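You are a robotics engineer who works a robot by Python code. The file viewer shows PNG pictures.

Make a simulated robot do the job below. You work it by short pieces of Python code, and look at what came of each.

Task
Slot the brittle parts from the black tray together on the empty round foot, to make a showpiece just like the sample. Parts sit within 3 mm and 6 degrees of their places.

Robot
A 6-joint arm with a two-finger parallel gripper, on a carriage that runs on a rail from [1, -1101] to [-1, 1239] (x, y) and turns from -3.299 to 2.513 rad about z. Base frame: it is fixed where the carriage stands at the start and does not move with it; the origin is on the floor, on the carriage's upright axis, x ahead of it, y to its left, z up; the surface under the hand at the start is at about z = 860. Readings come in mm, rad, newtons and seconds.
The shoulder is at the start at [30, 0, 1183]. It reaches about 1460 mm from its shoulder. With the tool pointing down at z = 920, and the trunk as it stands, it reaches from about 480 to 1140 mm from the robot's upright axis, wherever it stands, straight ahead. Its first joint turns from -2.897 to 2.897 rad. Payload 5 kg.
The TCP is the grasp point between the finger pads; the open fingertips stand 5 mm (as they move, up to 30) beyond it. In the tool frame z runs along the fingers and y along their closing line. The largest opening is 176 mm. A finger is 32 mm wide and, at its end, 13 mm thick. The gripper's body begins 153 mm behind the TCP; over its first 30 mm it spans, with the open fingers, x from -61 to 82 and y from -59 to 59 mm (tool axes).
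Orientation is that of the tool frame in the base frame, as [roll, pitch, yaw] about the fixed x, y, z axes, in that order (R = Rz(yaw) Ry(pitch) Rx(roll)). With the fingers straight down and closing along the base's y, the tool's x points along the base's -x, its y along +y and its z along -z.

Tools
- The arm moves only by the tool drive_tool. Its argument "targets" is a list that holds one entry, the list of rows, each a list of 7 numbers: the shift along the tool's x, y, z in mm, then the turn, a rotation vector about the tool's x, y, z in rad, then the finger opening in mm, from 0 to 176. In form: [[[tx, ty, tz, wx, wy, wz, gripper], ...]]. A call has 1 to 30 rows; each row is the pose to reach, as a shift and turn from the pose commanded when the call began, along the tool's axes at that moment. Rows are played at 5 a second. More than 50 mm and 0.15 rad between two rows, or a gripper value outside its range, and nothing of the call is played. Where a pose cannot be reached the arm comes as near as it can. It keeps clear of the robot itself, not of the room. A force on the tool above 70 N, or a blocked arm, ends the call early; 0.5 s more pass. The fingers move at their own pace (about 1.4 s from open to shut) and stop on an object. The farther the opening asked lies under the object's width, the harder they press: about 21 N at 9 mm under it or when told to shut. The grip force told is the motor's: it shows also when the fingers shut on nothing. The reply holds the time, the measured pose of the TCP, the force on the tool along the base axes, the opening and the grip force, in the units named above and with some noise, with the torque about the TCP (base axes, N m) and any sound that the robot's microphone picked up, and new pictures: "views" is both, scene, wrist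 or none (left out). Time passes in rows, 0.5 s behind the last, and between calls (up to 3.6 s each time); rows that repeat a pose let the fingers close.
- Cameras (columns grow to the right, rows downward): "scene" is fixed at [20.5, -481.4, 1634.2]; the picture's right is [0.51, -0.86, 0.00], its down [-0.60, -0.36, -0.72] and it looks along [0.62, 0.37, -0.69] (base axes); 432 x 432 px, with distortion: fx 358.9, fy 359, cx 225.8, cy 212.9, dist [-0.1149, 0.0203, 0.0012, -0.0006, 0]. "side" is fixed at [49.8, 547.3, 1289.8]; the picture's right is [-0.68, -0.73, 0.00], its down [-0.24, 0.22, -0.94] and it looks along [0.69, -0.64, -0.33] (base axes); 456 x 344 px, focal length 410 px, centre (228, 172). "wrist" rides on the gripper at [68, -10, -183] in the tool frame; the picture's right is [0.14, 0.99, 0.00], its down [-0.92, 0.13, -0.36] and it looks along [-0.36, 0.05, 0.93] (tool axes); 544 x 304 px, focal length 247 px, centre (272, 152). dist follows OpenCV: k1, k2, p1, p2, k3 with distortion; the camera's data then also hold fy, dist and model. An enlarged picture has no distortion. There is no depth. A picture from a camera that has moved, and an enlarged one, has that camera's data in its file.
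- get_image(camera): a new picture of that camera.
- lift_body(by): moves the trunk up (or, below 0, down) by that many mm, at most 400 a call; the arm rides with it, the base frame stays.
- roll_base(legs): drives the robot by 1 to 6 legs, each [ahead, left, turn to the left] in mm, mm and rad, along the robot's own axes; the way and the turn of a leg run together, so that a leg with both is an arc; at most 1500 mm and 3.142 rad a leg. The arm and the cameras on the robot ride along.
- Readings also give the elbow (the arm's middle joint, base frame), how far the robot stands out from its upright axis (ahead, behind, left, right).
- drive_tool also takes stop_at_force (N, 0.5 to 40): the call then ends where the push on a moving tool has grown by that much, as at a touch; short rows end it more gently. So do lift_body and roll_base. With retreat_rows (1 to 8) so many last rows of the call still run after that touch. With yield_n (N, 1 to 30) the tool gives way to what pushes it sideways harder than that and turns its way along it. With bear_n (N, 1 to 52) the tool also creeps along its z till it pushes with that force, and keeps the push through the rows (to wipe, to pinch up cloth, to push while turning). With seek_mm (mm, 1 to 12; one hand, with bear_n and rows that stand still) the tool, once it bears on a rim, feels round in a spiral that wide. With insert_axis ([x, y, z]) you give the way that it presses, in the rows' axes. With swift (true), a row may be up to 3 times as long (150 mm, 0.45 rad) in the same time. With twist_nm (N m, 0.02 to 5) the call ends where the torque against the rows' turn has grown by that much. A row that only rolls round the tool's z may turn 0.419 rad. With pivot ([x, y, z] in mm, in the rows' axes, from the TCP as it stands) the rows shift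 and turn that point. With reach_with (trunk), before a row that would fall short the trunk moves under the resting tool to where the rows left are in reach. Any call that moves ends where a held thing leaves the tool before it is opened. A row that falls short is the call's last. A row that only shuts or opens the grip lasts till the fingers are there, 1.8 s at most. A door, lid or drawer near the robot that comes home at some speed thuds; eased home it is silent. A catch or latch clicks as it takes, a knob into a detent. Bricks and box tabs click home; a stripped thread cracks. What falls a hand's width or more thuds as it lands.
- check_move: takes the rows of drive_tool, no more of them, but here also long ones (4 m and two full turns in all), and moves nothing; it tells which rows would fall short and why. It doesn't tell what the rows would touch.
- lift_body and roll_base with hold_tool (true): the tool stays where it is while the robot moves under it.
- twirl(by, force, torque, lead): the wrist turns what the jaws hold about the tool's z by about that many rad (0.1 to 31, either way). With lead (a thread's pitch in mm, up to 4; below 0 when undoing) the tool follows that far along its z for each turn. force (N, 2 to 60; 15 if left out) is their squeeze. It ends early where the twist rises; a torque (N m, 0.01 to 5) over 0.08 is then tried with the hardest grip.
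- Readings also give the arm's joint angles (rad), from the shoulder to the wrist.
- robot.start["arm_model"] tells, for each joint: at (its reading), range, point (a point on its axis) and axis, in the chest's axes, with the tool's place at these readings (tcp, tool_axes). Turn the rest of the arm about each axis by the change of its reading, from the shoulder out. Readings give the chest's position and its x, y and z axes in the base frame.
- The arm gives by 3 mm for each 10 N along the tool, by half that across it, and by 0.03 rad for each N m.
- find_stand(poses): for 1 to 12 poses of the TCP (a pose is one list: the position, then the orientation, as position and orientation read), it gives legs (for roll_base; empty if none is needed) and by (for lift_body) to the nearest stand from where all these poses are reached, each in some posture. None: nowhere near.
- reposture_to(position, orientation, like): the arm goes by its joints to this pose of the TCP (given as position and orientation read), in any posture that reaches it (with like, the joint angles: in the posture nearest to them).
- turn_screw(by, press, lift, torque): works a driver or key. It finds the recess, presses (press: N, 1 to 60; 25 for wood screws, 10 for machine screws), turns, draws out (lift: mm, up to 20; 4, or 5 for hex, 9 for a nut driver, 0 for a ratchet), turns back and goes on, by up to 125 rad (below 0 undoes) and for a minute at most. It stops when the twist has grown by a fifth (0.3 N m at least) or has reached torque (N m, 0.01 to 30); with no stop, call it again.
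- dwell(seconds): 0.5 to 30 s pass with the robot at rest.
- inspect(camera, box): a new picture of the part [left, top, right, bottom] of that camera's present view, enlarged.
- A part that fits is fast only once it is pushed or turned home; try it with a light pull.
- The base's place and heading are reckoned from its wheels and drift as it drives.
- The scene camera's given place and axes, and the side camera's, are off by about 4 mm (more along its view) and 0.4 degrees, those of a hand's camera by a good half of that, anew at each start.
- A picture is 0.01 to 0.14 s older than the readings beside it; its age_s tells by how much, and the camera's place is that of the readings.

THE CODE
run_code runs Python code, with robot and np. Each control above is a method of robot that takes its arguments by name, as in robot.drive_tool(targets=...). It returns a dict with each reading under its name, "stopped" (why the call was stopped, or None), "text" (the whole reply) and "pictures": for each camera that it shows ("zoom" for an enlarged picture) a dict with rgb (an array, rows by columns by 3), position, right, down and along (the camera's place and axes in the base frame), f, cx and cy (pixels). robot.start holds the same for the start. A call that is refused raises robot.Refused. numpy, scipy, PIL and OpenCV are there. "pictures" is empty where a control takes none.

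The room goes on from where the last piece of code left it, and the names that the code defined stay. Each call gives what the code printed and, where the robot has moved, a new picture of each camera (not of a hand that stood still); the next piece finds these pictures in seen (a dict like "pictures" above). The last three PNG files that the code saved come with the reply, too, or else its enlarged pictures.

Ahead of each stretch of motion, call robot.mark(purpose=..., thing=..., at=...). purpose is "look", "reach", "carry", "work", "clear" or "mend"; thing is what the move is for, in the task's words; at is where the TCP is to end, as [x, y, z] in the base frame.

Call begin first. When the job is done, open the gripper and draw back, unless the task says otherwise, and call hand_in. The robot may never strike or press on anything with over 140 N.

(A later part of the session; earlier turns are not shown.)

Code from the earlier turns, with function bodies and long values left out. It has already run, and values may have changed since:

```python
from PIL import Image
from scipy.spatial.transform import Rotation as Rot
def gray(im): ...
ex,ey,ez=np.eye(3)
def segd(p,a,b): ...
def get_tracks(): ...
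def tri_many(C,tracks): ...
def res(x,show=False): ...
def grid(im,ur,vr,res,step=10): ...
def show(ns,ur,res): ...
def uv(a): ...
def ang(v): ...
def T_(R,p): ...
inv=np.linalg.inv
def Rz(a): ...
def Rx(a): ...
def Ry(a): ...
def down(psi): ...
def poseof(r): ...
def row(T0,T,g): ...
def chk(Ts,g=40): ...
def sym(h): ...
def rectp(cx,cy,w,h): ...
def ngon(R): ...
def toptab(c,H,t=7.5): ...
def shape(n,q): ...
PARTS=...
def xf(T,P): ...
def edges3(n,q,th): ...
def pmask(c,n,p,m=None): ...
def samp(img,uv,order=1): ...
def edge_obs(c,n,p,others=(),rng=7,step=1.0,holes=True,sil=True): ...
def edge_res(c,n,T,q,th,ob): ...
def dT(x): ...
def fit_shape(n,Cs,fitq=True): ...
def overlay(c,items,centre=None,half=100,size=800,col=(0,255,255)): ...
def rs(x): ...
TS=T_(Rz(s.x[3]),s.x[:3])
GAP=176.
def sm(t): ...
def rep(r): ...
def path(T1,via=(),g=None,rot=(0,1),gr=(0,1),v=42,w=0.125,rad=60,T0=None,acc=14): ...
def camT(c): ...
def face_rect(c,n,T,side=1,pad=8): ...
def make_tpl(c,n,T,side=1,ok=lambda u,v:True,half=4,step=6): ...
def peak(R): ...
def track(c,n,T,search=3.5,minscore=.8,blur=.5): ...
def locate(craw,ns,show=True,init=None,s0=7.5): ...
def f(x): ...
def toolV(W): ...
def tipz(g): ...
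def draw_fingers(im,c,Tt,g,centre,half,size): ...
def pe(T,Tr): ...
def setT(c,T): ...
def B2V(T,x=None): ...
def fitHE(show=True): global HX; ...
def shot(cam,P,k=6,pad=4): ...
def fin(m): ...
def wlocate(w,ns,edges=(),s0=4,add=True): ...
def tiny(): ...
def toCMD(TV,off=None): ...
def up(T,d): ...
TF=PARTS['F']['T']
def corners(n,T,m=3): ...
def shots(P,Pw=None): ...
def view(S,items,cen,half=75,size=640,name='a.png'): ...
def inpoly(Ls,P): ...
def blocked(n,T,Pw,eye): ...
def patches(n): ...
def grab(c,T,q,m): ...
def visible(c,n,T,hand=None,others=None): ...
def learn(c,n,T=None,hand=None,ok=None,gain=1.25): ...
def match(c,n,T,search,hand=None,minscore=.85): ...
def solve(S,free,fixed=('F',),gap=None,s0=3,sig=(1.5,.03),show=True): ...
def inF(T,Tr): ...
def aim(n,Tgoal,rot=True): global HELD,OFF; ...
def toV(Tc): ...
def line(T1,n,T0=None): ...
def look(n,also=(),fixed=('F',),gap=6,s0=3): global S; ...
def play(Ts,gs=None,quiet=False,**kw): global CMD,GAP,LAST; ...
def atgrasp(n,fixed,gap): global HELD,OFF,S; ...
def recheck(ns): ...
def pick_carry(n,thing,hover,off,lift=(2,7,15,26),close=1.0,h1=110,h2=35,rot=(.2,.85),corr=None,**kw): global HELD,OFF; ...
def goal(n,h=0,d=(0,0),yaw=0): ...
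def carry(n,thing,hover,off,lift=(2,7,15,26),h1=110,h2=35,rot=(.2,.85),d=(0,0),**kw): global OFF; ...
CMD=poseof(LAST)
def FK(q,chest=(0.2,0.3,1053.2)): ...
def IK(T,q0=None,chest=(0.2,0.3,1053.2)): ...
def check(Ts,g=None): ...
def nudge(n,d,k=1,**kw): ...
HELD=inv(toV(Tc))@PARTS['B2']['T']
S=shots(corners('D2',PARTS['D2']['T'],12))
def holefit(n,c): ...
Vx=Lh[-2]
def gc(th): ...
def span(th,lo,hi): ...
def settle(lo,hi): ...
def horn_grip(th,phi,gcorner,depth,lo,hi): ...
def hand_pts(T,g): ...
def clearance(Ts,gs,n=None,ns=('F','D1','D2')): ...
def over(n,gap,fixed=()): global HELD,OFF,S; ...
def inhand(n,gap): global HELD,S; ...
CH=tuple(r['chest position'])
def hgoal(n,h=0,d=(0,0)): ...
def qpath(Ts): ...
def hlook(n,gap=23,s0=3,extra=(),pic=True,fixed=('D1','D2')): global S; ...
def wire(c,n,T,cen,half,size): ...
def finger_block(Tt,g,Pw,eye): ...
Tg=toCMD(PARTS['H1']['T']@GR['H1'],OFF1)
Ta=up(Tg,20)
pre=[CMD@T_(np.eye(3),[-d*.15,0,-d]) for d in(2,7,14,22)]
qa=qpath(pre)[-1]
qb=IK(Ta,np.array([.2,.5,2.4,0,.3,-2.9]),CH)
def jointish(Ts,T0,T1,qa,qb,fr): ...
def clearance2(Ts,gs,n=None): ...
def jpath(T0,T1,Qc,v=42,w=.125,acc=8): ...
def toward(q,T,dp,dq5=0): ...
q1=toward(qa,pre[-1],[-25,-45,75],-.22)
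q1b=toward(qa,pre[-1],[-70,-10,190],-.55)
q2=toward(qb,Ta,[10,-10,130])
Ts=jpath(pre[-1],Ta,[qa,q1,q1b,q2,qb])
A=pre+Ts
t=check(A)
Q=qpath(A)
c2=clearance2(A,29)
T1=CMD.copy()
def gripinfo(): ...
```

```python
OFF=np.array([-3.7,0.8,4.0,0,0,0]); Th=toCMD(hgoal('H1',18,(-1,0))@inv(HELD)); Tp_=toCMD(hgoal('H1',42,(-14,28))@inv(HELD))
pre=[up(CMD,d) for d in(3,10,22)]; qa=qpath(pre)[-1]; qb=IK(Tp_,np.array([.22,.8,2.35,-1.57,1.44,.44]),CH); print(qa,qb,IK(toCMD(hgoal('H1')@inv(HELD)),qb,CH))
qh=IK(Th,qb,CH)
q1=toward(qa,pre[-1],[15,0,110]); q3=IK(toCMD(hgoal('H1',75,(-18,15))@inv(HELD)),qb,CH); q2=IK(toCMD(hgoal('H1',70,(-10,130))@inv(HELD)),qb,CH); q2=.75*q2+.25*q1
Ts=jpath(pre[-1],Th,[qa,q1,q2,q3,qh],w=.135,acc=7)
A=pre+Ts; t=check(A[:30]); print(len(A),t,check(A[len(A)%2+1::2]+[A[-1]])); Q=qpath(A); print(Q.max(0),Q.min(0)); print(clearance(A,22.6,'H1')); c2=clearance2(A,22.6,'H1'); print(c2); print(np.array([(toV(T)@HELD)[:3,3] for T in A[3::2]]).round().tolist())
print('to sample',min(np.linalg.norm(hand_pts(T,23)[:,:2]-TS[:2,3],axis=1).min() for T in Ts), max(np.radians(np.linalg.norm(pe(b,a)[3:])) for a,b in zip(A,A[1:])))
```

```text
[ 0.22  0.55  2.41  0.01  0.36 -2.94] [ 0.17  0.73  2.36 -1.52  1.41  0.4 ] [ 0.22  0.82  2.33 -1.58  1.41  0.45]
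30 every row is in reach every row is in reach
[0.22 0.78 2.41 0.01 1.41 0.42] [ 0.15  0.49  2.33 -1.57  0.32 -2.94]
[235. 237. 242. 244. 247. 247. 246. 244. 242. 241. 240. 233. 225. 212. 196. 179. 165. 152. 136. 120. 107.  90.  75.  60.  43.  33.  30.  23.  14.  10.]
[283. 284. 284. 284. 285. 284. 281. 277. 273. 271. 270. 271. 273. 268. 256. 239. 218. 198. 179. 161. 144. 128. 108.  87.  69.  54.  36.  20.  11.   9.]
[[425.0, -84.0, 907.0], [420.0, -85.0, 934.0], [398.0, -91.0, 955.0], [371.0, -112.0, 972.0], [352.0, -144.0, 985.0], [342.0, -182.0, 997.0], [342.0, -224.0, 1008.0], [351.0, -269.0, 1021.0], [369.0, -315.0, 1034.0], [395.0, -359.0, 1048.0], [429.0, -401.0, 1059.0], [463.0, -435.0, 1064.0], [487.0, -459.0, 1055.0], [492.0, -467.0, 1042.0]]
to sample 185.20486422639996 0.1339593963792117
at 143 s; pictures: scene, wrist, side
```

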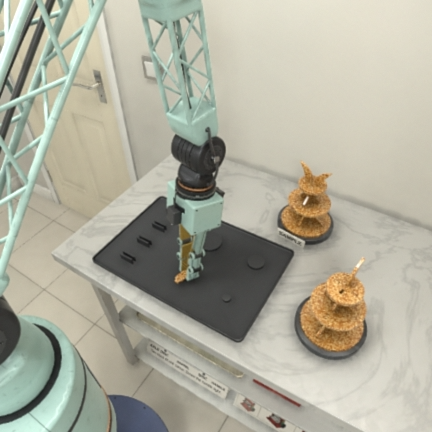

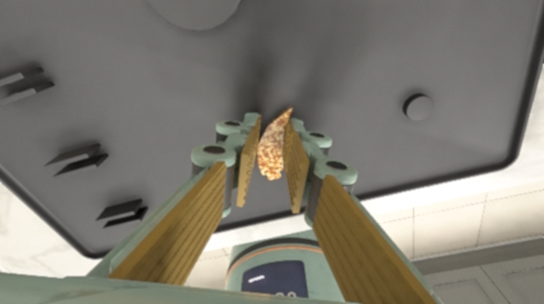

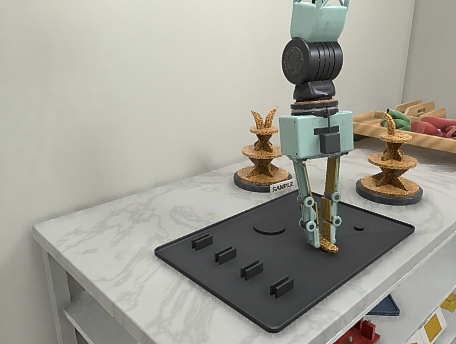

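```python
B=[]
for T in A:
    p=(toV(T)@HELD)[:3,3]; f=(p[1]+85)/(-382); xs=425+45*f; T=T.copy(); d=max(0,xs-p[0]); T[0,3]+=d*d/(d+12); B.append(T)
t=check(B); Q=qpath(B); c1=clearance(B,22.6,'H1'); c2=clearance2(B,22.6,'H1'); ds=min(np.linalg.norm(np.vstack([hand_pts(T,23),xf(T,[0,0,-333])])[:,:2]-TS[:2,3],axis=1).min() for T in B)
print(t,Q.max(0),Q.min(0),c1[-8:],c2[-8:],ds)
if t.startswith('every') and ds>140 and c2.min()>7:
    robot.mark(purpose='carry',thing='second horn',at=Th[:3,3].tolist())
    r=play(B); hlook('H1',22.6,5,extra=('H2',))
```

```text
every row is in reach [0.22 0.78 2.41 0.01 1.41 0.42] [ 0.13  0.5   2.14 -1.57  0.32 -2.94] [60. 47. 38. 33. 30. 23. 14. 10.] [85. 72. 63. 54. 36. 20. 11.  9.] 152.00258186779783
{'clock': 149.7, 'position': [491.0, -444.8, 1077.7], 'orientation': [-1.928, -1.097, -3.039], 'force': [0.1, 0.1, -0.3], 'ft_torque': [-0.08, 0.02, 0.02], 'finger_gap': 22.6, 'grasp_force': 11.9, 'stopped': None} []
  err [ 0.62 -1.86 -0.1  -0.17  0.01  0.06] None [0.227, 0.784, 0.0, 2.337, -1.578, 1.41, 0.429] 30
scene/D1:40(0.11) scene/D2:46(0.09) side/D2:51(0.25) side/H2:6(0.15) wrist/H1:36(0.21) wrist/D1:21(0.23) wrist/D2:21(0.21)
H1 tab vs hole [-0.5  -1.03 18.42  0.09 -0.2  -0.19] by hand [-0.54 -1.07 18.53 -0.17 -0.17  0.12]
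D2 vs place [ 1.01 -0.49  0.65 -0.06  0.07  0.29]
H2 vs place [ 0.89 -0.49  0.78 -0.77 -0.44 -0.47]
moved vs expected [ 0.45 -0.92  0.49  0.07 -0.17 -0.17]  slip [-0.12  0.02  0.01 -0.38 -0.1   0.09]  off [-3.67 -0.07  4.5  -0.21 -0.08  0.14]
at 150 s; pictures: scene, wrist, side, t.png, a.png
```

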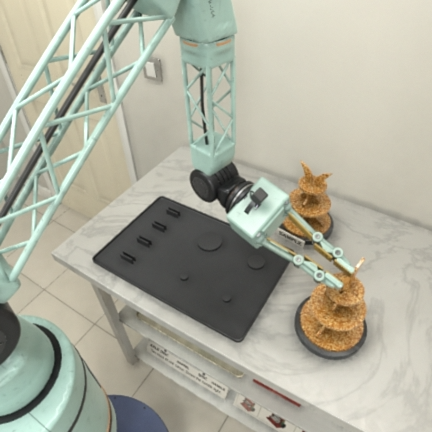

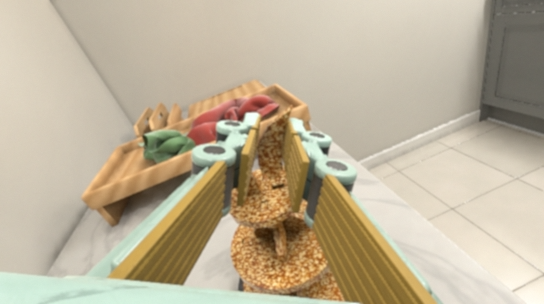

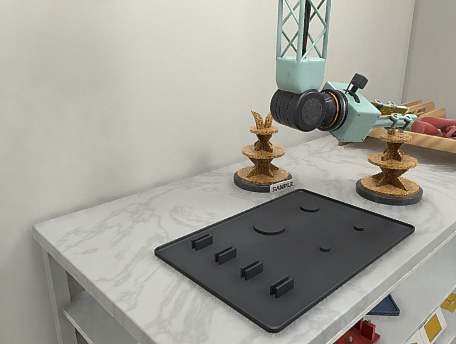

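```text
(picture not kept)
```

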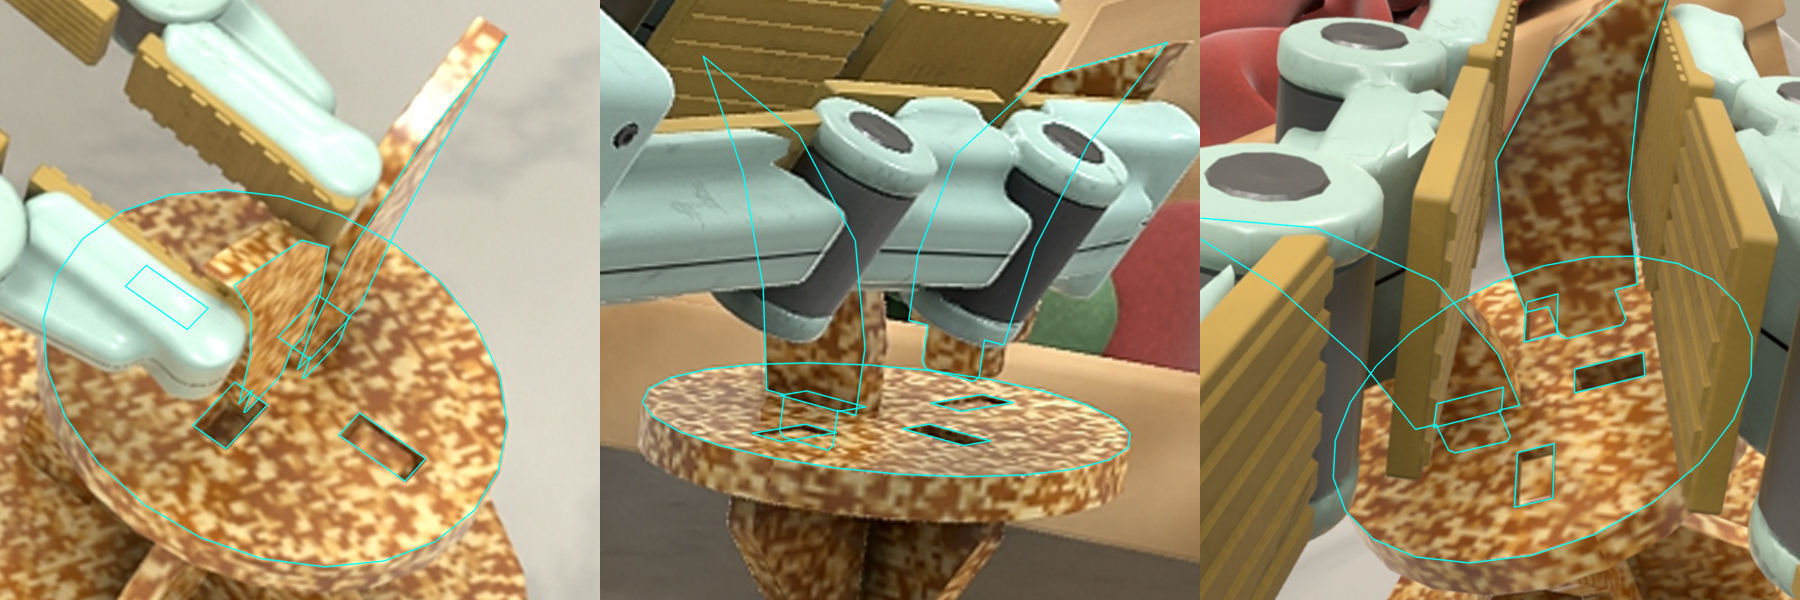

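```python
PARTS['H1']['pat']+= [q for q in PARTS['H2']['pat'] if q['n'][2]<0 and 'g' in q]
q=dict(c=np.array([0,-3.9,3.]),u=ex,v=ey,n=ez,hu=4.4,hv=2.8,w=6); q['g']=grab(S[2],PARTS['H1']['T'],q,0); PARTS['H1']['pat'].append(q)
P=xf(inv(PARTS['D2']['T']),hand_pts(hgoal('H1')@inv(HELD),28)); k=np.linalg.norm(P[:,:2],axis=1)<48; print('finger above D2',P[k,2].min()-4)
r=nudge('H1',(.1,.55,-8.6),5,stop_at_force=3); hlook('H1',22.6,pic=False)
T=PARTS['H1']['T']; Image.fromarray(np.hstack([wire(c,'H1',T,xf(T,[0,0,0]),h,600) for c,h in zip(S,(16,16,16))])).save('a.png')
```

```text
finger above D2 9.532380309067207
{'clock': 151.1, 'position': [490.2, -444.6, 1070.0], 'orientation': [-1.926, -1.097, -3.04], 'force': [0.1, -0.8, 0.3], 'ft_torque': [-0.01, 0.01, 0.0], 'finger_gap': 22.6, 'grasp_force': 10.8, 'stopped': None} []
  err [-0.42 -2.16  0.8  -0.22  0.    0.11] None [0.227, 0.798, 0.0, 2.335, -1.58, 1.41, 0.442] 5
scene/H1:12(0.85) scene/D1:68(0.12) scene/D2:46(0.11) side/D1:2(0.31) side/D2:38(0.26) wrist/H1:37(0.22) wrist/D1:20(0.26) wrist/D2:17(0.19)
H1 tab vs hole [-0.91 -1.32 11.19 -0.08 -0.19 -0.11] by hand [-0.91 -1.3  11.17  0.06 -0.2  -0.25]
D2 vs place [ 0.97 -0.52  0.62 -0.04  0.07  0.26]
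moved vs expected [-0.55 -0.85  1.36 -0.14  0.    0.05]  slip [ 0.02 -0.01 -0.    0.18  0.07 -0.04]  off [-4.39 -0.73  5.83 -0.21 -0.09  0.05]
at 151 s; pictures: scene, wrist, side, t.png, a.png
```

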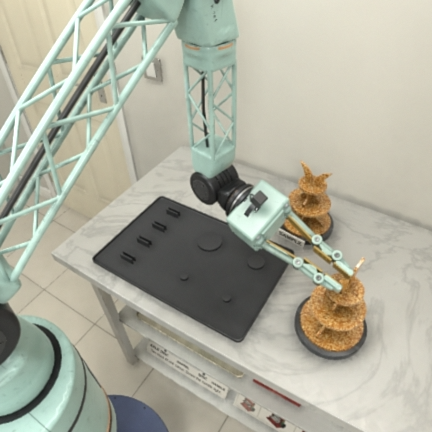

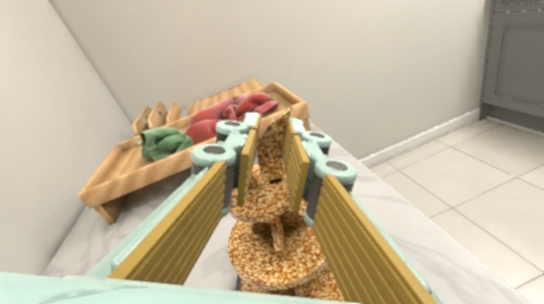

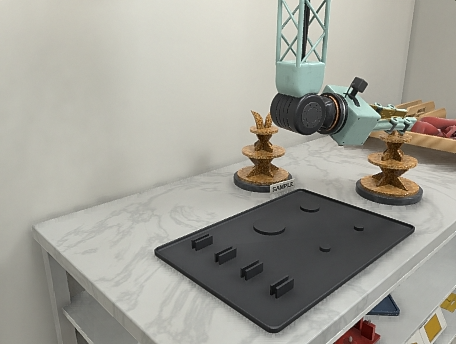

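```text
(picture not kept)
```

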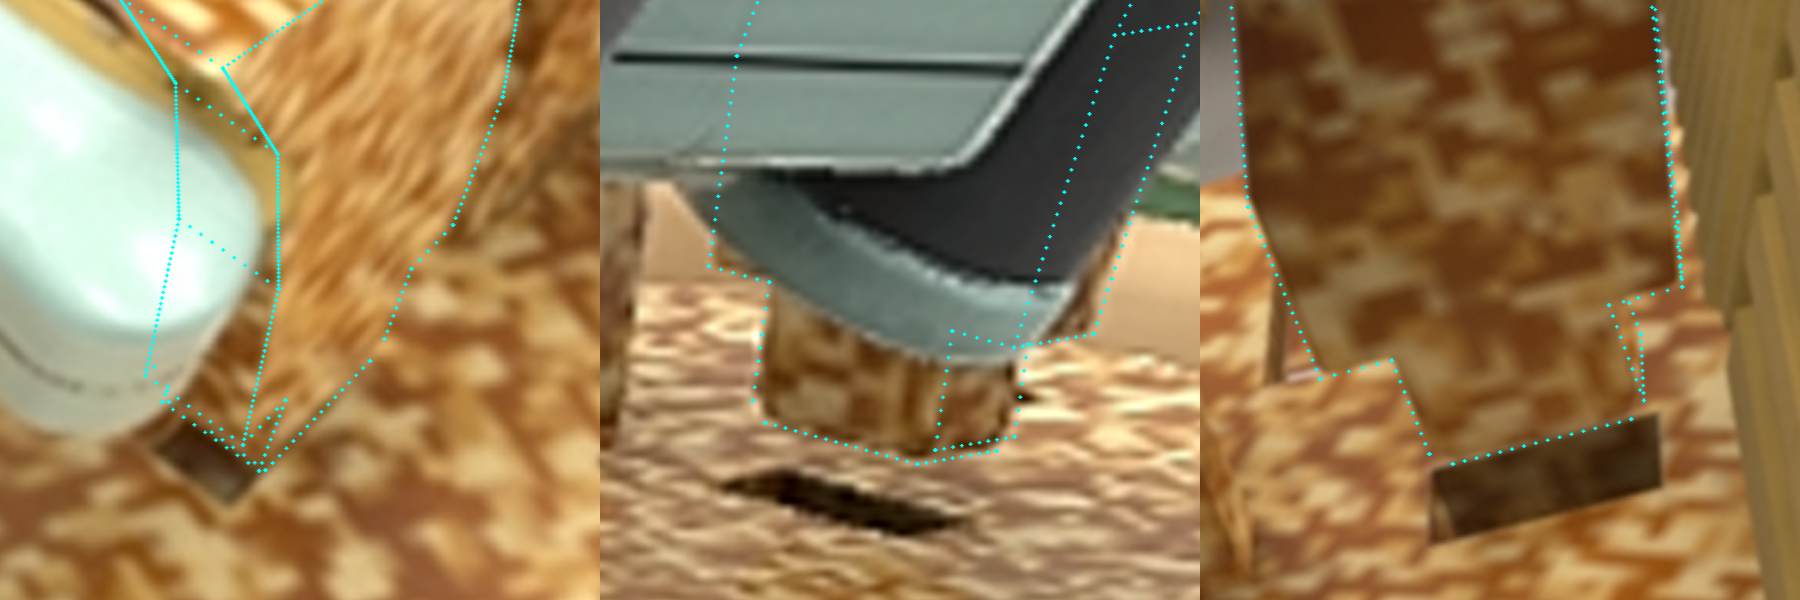

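```python
r=nudge('H1',(.45,.65,-2.2),2); hlook('H1',22.6,pic=False)
```

```text
{'clock': 151.7, 'position': [489.7, -443.6, 1068.2], 'orientation': [-1.928, -1.098, -3.039], 'force': [-0.8, -0.9, -0.1], 'ft_torque': [0.0, 0.03, -0.02], 'finger_gap': 22.6, 'grasp_force': 11.2, 'stopped': None} []
  err [-1.53 -1.66  1.2  -0.18  0.07  0.06] None [0.227, 0.803, 0.0, 2.335, -1.58, 1.41, 0.445] 2
scene/H1:13(0.85) scene/D1:67(0.12) scene/D2:44(0.10) side/D1:2(0.30) side/D2:34(0.29) wrist/H1:37(0.24) wrist/D1:21(0.25) wrist/D2:14(0.24)
H1 tab vs hole [-0.98 -1.21  8.46  0.36 -0.23 -0.71] by hand [-0.96 -1.27  8.52  0.01 -0.23 -0.08]
D2 vs place [ 0.97 -0.52  0.63 -0.05  0.07  0.26]
moved vs expected [-0.53 -0.59 -0.53  0.42 -0.04 -0.6 ]  slip [-0.04  0.04 -0.01 -0.71 -0.05  0.12]  off [-5.09 -1.22  5.38 -0.15 -0.15  0.08]
at 152 s; pictures: scene, wrist, side, t.png
```

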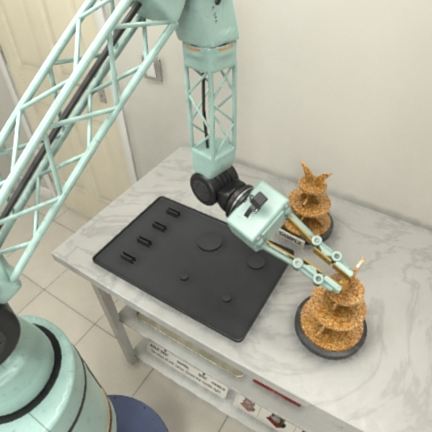

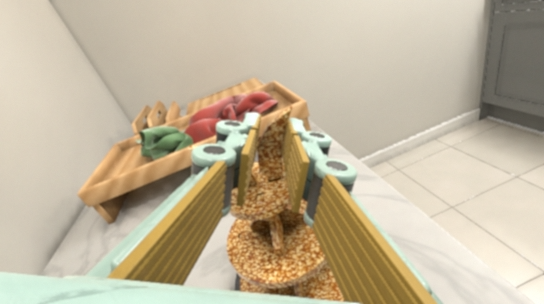

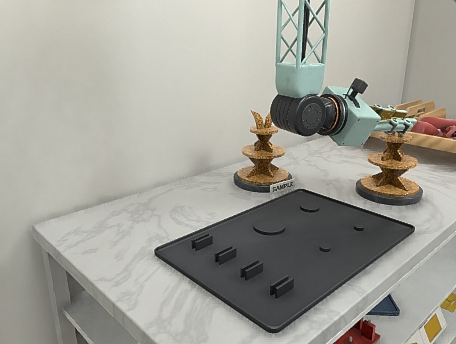

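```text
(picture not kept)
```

```python
r=nudge('H1',(.25,.45,0.05),1); hlook('H1',22.6,pic=False)
```

```text
{'clock': 152.4, 'position': [491.3, -441.8, 1068.8], 'orientation': [-1.928, -1.098, -3.038], 'force': [0.1, 0.2, 0.1], 'ft_torque': [-0.03, -0.01, -0.01], 'finger_gap': 22.6, 'grasp_force': 11.2, 'stopped': None} []
  err [-0.29 -0.23  1.75 -0.18  0.07  0.12] None [0.223, 0.803, 0.0, 2.335, -1.578, 1.41, 0.445] 1
scene/H1:1(0.01) scene/D1:67(0.11) scene/D2:44(0.11) side/D1:2(0.33) side/D2:31(0.32) wrist/H1:36(0.20)
H1 tab vs hole [ 1.28  2.98  6.56 -0.07 -0.45 -0.17] by hand [ 1.32  2.81  6.37  0.22 -0.44 -0.44]
D2 vs place [ 0.96 -0.52  0.63 -0.06  0.07  0.25]
moved vs expected [ 1.98  3.79 -1.94 -0.44 -0.22  0.53]  slip [ 0.15 -0.04 -0.24  0.37  0.15 -0.05]  off [-2.4   1.8   3.15 -0.35 -0.31  0.34]
at 152 s; pictures: scene, wrist, side, t.png
```

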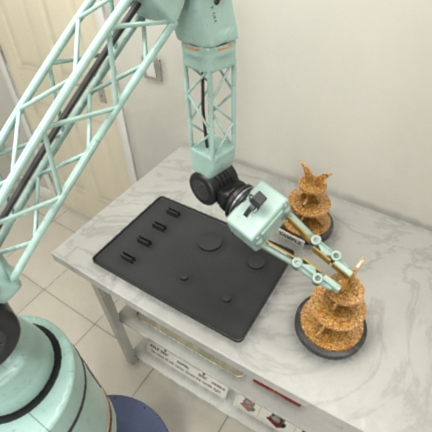

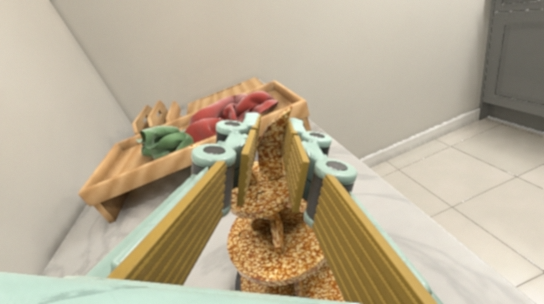

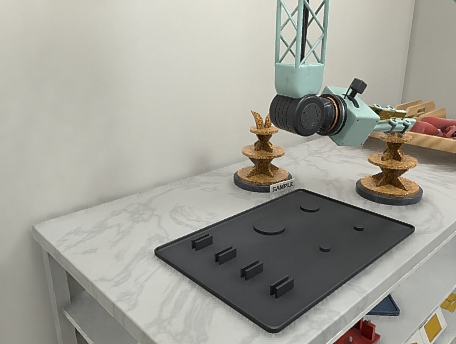

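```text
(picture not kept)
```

```python
PARTS['H1']['T']=toV(CMD)@HELD
hlook('H1',22.6,6.5,pic=False)
T=PARTS['H1']['T']; Image.fromarray(np.hstack([wire(c,'H1',T,xf(T,[0,-3,0]),h,500) for c,h in zip(S,(14,14,14))])).save('a.png')
```

```text
scene/H1:13(0.40) scene/D1:67(0.12) scene/D2:44(0.11) side/D1:2(0.30) side/D2:32(0.31) wrist/H1:37(0.20) wrist/D1:23(0.24) wrist/D2:14(0.26)
H1 tab vs hole [-0.68  0.73  8.52  0.26 -0.17 -0.46] by hand [-0.65  0.67  8.46  0.36 -0.21 -0.66]
D2 vs place [ 0.97 -0.52  0.62 -0.04  0.07  0.25]
moved vs expected [ 0.06  1.51  0.01 -0.09  0.06  0.25]  slip [ 0.05 -0.01 -0.08  0.22  0.01 -0.08]  off [-4.63  0.13  5.34 -0.14 -0.13  0.12]
at 152 s; pictures: t.png, a.png
```

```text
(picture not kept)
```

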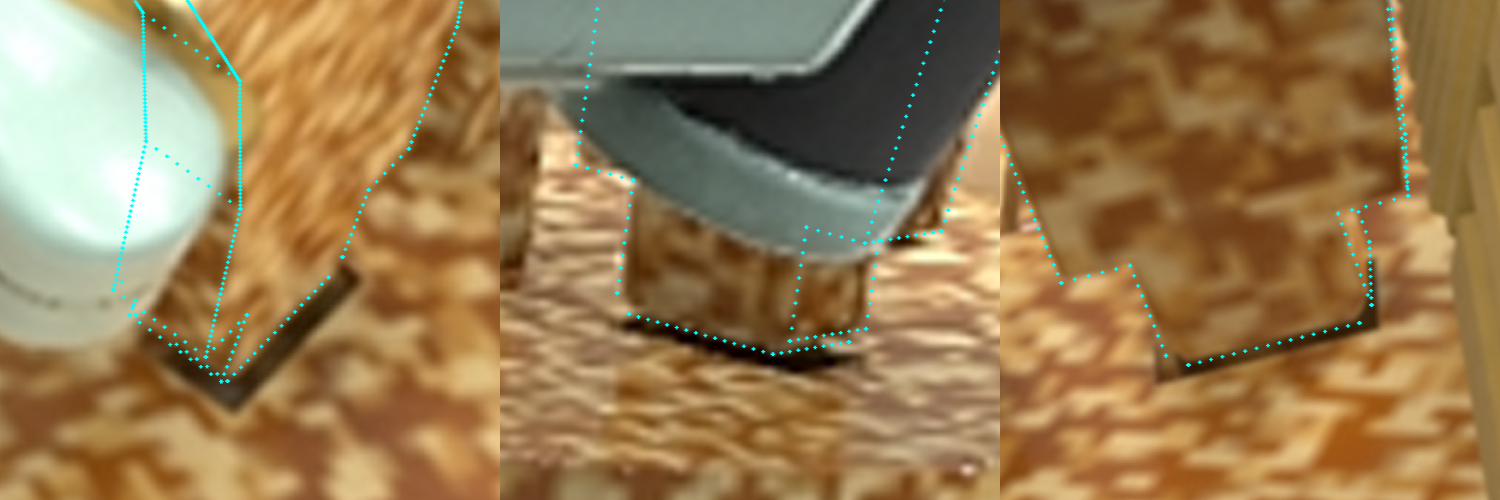

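```python
def pitch(n,a,dz,dx=0):
    aim(n,PARTS[n]['T']); W=xf(CMD,[0,0,-333]); R=Rot.from_rotvec(TF[:3,0]*np.radians(a)).as_matrix(); T=T_(R,W-R@W)@CMD
    d=xf(T@HELD,[0,-7.5,0])-xf(CMD@HELD,[0,-7.5,0]); T[2,3]+=dz-d[2]; T[:2,3]+=dx*W[:2]/np.linalg.norm(W[:2]); print('tab shift',d@TF[:3,:3]); return T
r=play(line(pitch('H1',-.34,-.2,.2),2)); hlook('H1',22.6,6.5,pic=False)
```

```text
tab shift [-0.   -0.6   2.08]
{'clock': 153.1, 'position': [491.9, -443.1, 1066.2], 'orientation': [-1.928, -1.098, -3.039], 'force': [0.4, -0.6, 0.1], 'ft_torque': [0.02, 0.01, -0.01], 'finger_gap': 22.6, 'grasp_force': 11.0, 'stopped': None} []
  err [ 0.2  -1.18 -0.51  0.15 -0.02  0.06] None [0.225, 0.805, 0.0, 2.334, -1.578, 1.41, 0.447] 2
scene/H1:8(0.32) scene/D1:67(0.12) scene/D2:43(0.11) side/D1:2(0.28) side/D2:32(0.29) wrist/H1:37(0.22) wrist/D1:21(0.25) wrist/D2:14(0.24)
H1 tab vs hole [-0.34 -0.07  7.23  0.24 -0.23 -0.41] by hand [-0.38 -0.04  7.25  0.23 -0.16 -0.51]
D2 vs place [ 0.97 -0.52  0.63 -0.05  0.07  0.25]
moved vs expected [ 0.13 -0.26 -1.09  0.31 -0.05  0.05]  slip [-0.03 -0.02  0.03  0.09 -0.05  0.05]  off [-4.62 -0.32  4.39  0.16 -0.2   0.08]
at 153 s; pictures: scene, wrist, side, t.png
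```

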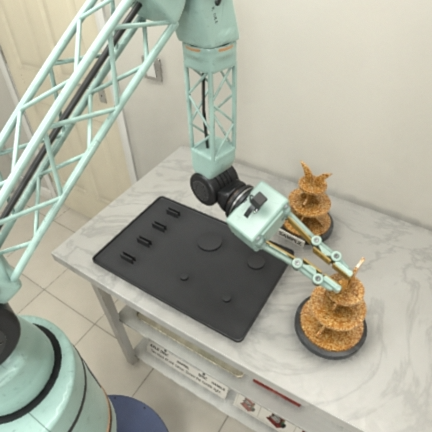

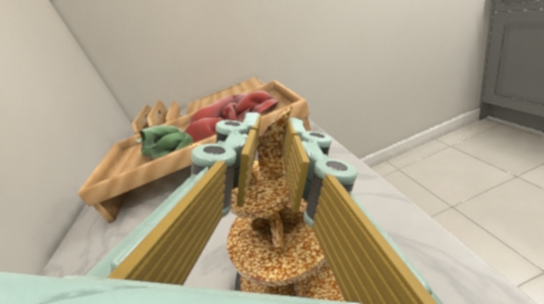

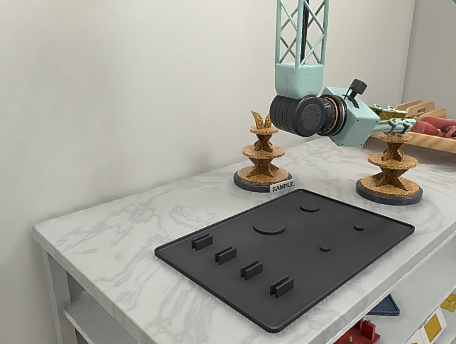

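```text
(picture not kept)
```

```python
T1=pitch('H1',.28,-1.75)
r=play([up(T1,-d) for d in(1.2,2.5,3.8,5,6,6.8,7.4)],stop_at_force=2.8); hlook('H1',22.6,6.5,extra=('H2',))
```

```text
tab shift [ 0.    0.49 -1.71]
{'clock': 155.1, 'position': [492.0, -443.5, 1059.5], 'orientation': [-1.928, -1.098, -3.039], 'force': [-0.4, 0.7, 0.2], 'ft_torque': [-0.03, -0.01, -0.01], 'finger_gap': 22.6, 'grasp_force': 11.2, 'stopped': "stopped in row 7: the force on the tool changed by as much as was asked; the commanded pose now lies on the row's line, as far along as the tool got"} []
  err [ 0.23 -1.83 -0.47 -0.12  0.05  0.06] None [0.225, 0.819, 0.0, 2.332, -1.581, 1.41, 0.457] 7
scene/H1:4(0.32) scene/D1:36(0.13) scene/D2:45(0.12) scene/H2:4(0.16) side/D2:25(0.23) wrist/H1:34(0.20) wrist/D1:23(0.33) wrist/D2:14(0.28)
H1 tab vs hole [ 0.52 -0.41 -0.02  0.13 -0.34 -0.36] by hand [ 0.48 -0.53 -0.11  0.16 -0.24 -0.32]
D2 vs place [ 0.45 -0.44  0.59 -0.07  0.04  0.23]
H2 vs place [ 0.95 -1.39  0.32 -2.16 -0.17  0.31]
moved vs expected [ 0.32 -0.69 -0.44 -0.4  -0.15  0.03]  slip [ 0.05 -0.06 -0.14 -0.    0.04  0.11]  off [-4.55 -0.94  3.7  -0.22 -0.14  0.14]
at 155 s; pictures: scene, wrist, side, t.png, a.png
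```

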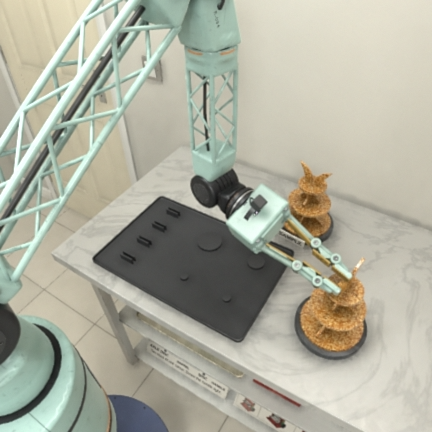

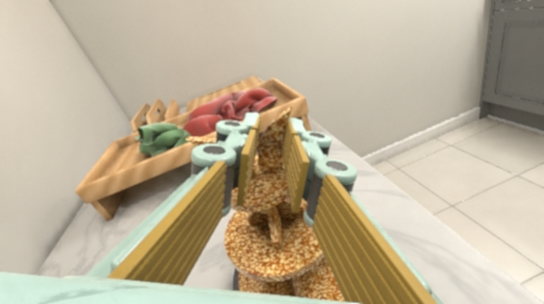

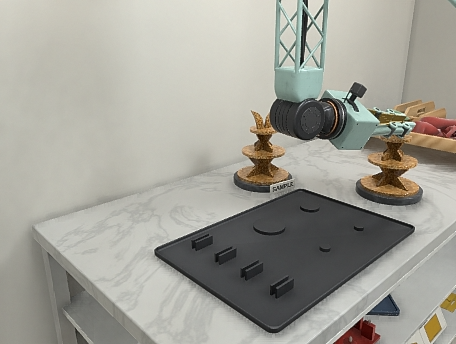

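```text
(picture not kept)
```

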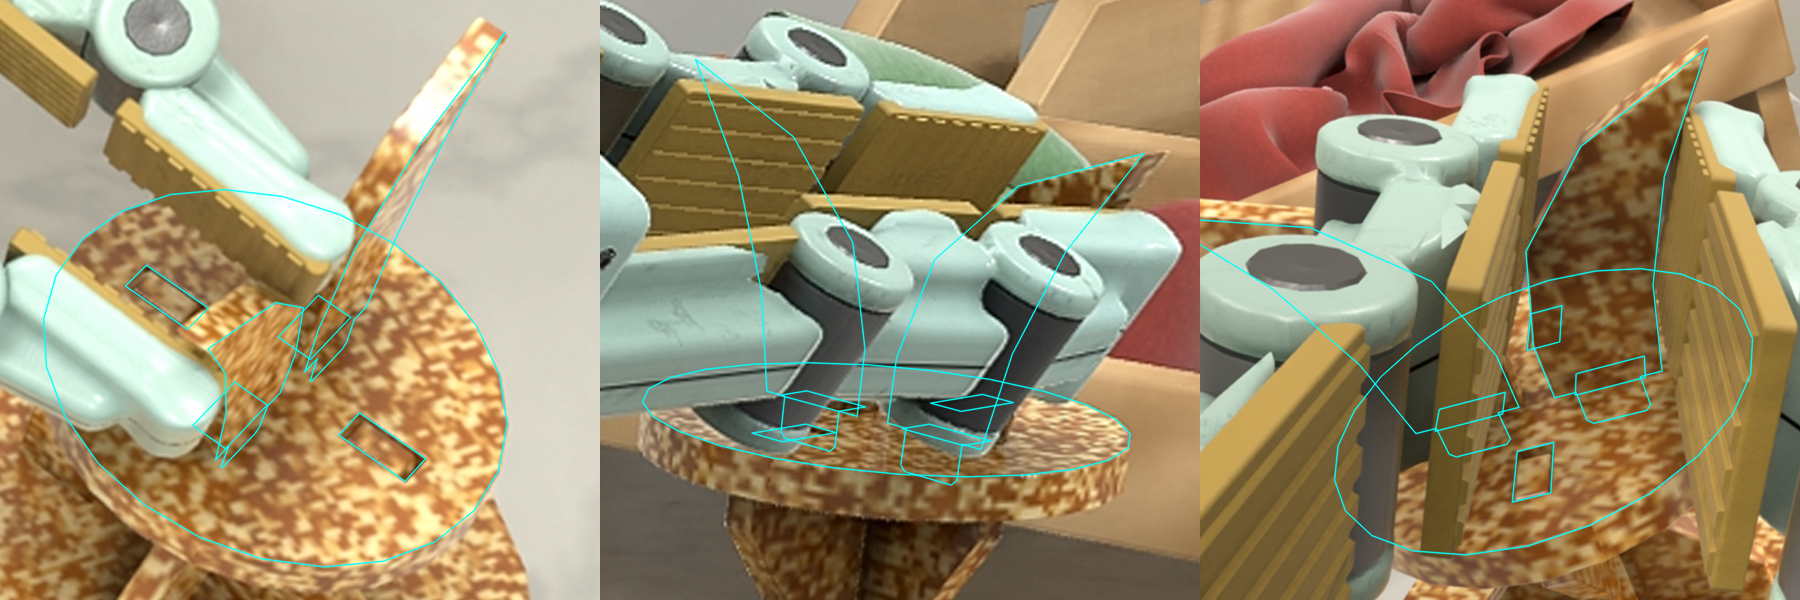

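```python
pre=[CMD@T_(np.eye(3),[d*.12,0,-d]) for d in(1.5,5,10,17,27)]
Te=pre[-1].copy(); Te[:3,3]+=[15,105,115]
GAP0=GAP; Ts,_=path(Te,via=[pre[-1][:3,3]-45*CMD[:3,2]],T0=pre[-1],rad=30,acc=10)
A=pre+Ts; t=check(A,30); print(t,qpath(A).max(0),qpath(A).min(0))
if t.startswith('every'):
    robot.mark(purpose='clear',thing='second horn',at=Te[:3,3].tolist())
    r=play([CMD],27.0); print(r['finger_gap'])
    if r['finger_gap']>25:
        r=play(A,np.interp(np.arange(len(A)),[6,len(A)-1],[27,80]))
        PARTS['H2']['T']=hgoal('H2')
        S2=recheck(['F','A1','B1','D1','A2','B2','D2','H1','H2']); print('foot moved',pe(PARTS['F']['T'],PARTS['F']['T0']))
        Image.fromarray(np.vstack([np.hstack([overlay(c,[],TF[:3,3]+[0,0,88],115,650) for c in S2]),np.hstack([overlay(c,[],TS[:3,3]+[0,0,88],115,650) for c in(shot('scene',xf(TS,[[x,y,z] for x in(-90,90) for y in(-90,90) for z in(-25,200)])),shot('side',xf(TS,[[x,y,z] for x in(-90,90) for y in(-90,90) for z in(-25,200)])))])])).save('a.png')
```

```text
every row is in reach [ 0.22  0.81  2.33 -1.3   1.47  0.45] [-0.02  0.6   2.31 -1.57  1.41  0.22]
{'clock': 155.8, 'position': [491.9, -443.5, 1059.4], 'orientation': [-1.928, -1.098, -3.039], 'force': [-1.0, -0.8, 0.3], 'ft_torque': [-0.01, 0.0, -0.01], 'finger_gap': 26.8, 'grasp_force': 0.1, 'stopped': None} []
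  err [ 0.13 -1.83 -0.57 -0.12  0.05  0.06] [0.53, 0.04, -0.02] [0.225, 0.819, 0.0, 2.332, -1.581, 1.41, 0.457] 1
26.8
{'clock': 159.1, 'position': [511.9, -312.5, 1181.9], 'orientation': [-1.937, -1.094, -3.035], 'force': [0.0, 0.4, 1.0], 'ft_torque': [0.0, 0.03, -0.04], 'finger_gap': 80.0, 'grasp_force': 0.0, 'stopped': None} []
  err [ 0.8  -1.69 -0.31  0.14 -0.15 -0.17] None [-0.016, 0.597, 0.0, 2.316, -1.304, 1.464, 0.225] 14
scene/F:66(0.10) scene/A1:5(0.24) scene/D1:81(0.14) scene/A2:5(0.11) scene/B2:3(0.47) scene/D2:61(0.09) scene/H1:4(0.87) scene/H2:10(0.43) side/F:81(0.13) side/A1:38(0.11) side/B1:26(0.14) side/D1:81(0.15) side/A2:21(0.10) side/B2:12(0.15) side/D2:41(0.22) side/H1:40(0.13) side/H2:38(0.07)
F vs place [0. 0. 0. 0. 0. 0.]
A1 vs place [-0.35  0.1   0.27 -0.1  -0.02 -0.  ]
B1 vs place [-0.93  1.07  0.62  0.04 -0.07  0.01]
D1 vs place [ 0.41  0.48  0.27  0.04  0.06 -0.03]
A2 vs place [0.67 0.05 0.45 0.13 0.26 0.14]
B2 vs place [ 1.17 -0.85  0.58 -0.34 -0.49 -0.64]
D2 vs place [ 0.48 -0.51  0.57  0.01  0.08  0.26]
H1 vs place [ 0.86 -0.9   0.65  0.17 -0.31 -0.4 ]
H2 vs place [ 0.39 -0.44  0.7  -0.42 -0.03  0.2 ]
foot moved [-0.   -0.05 -0.01 -0.01 -0.01 -0.03]
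at 159 s; pictures: scene, wrist, side, t.png, a.png
```

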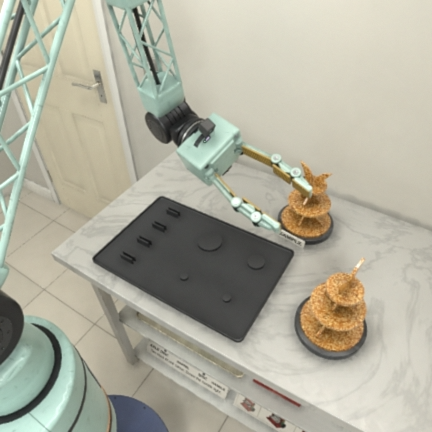

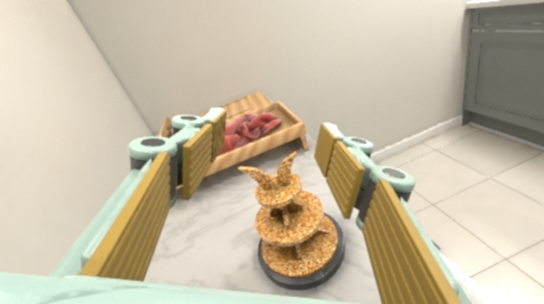

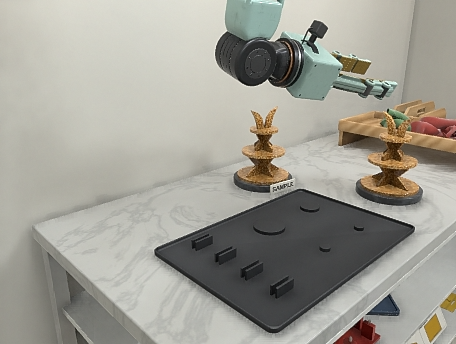

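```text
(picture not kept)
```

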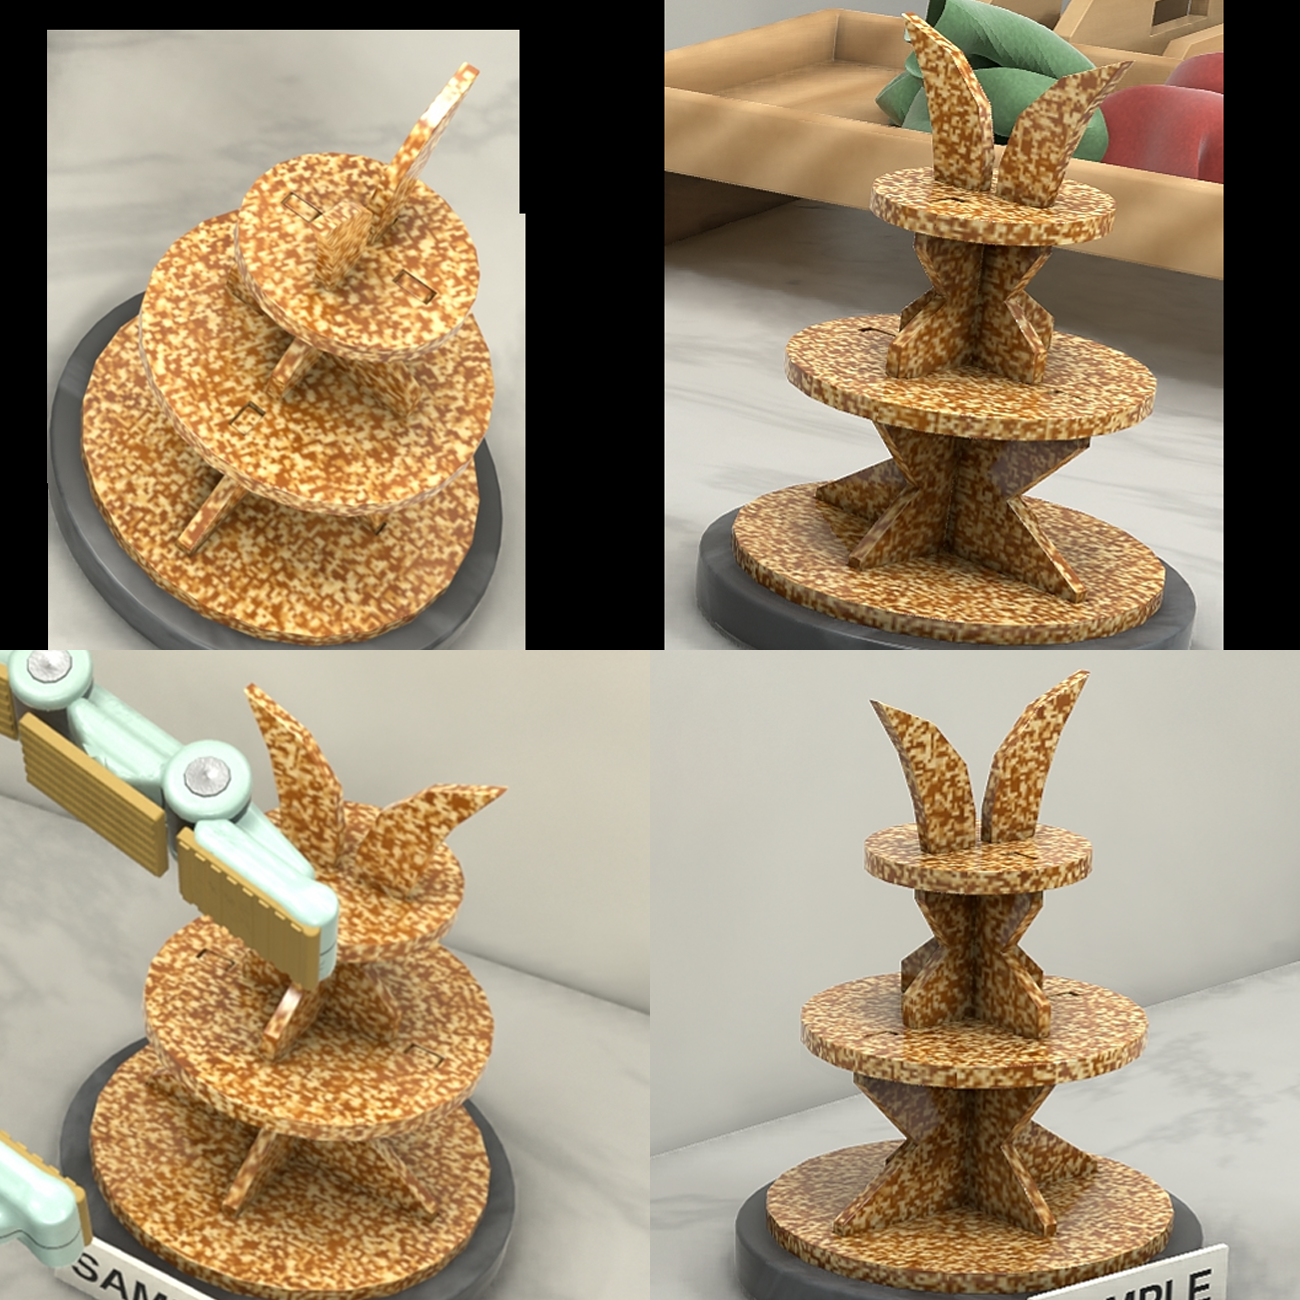

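Request:
hand_in()

```text
Handed in.
```

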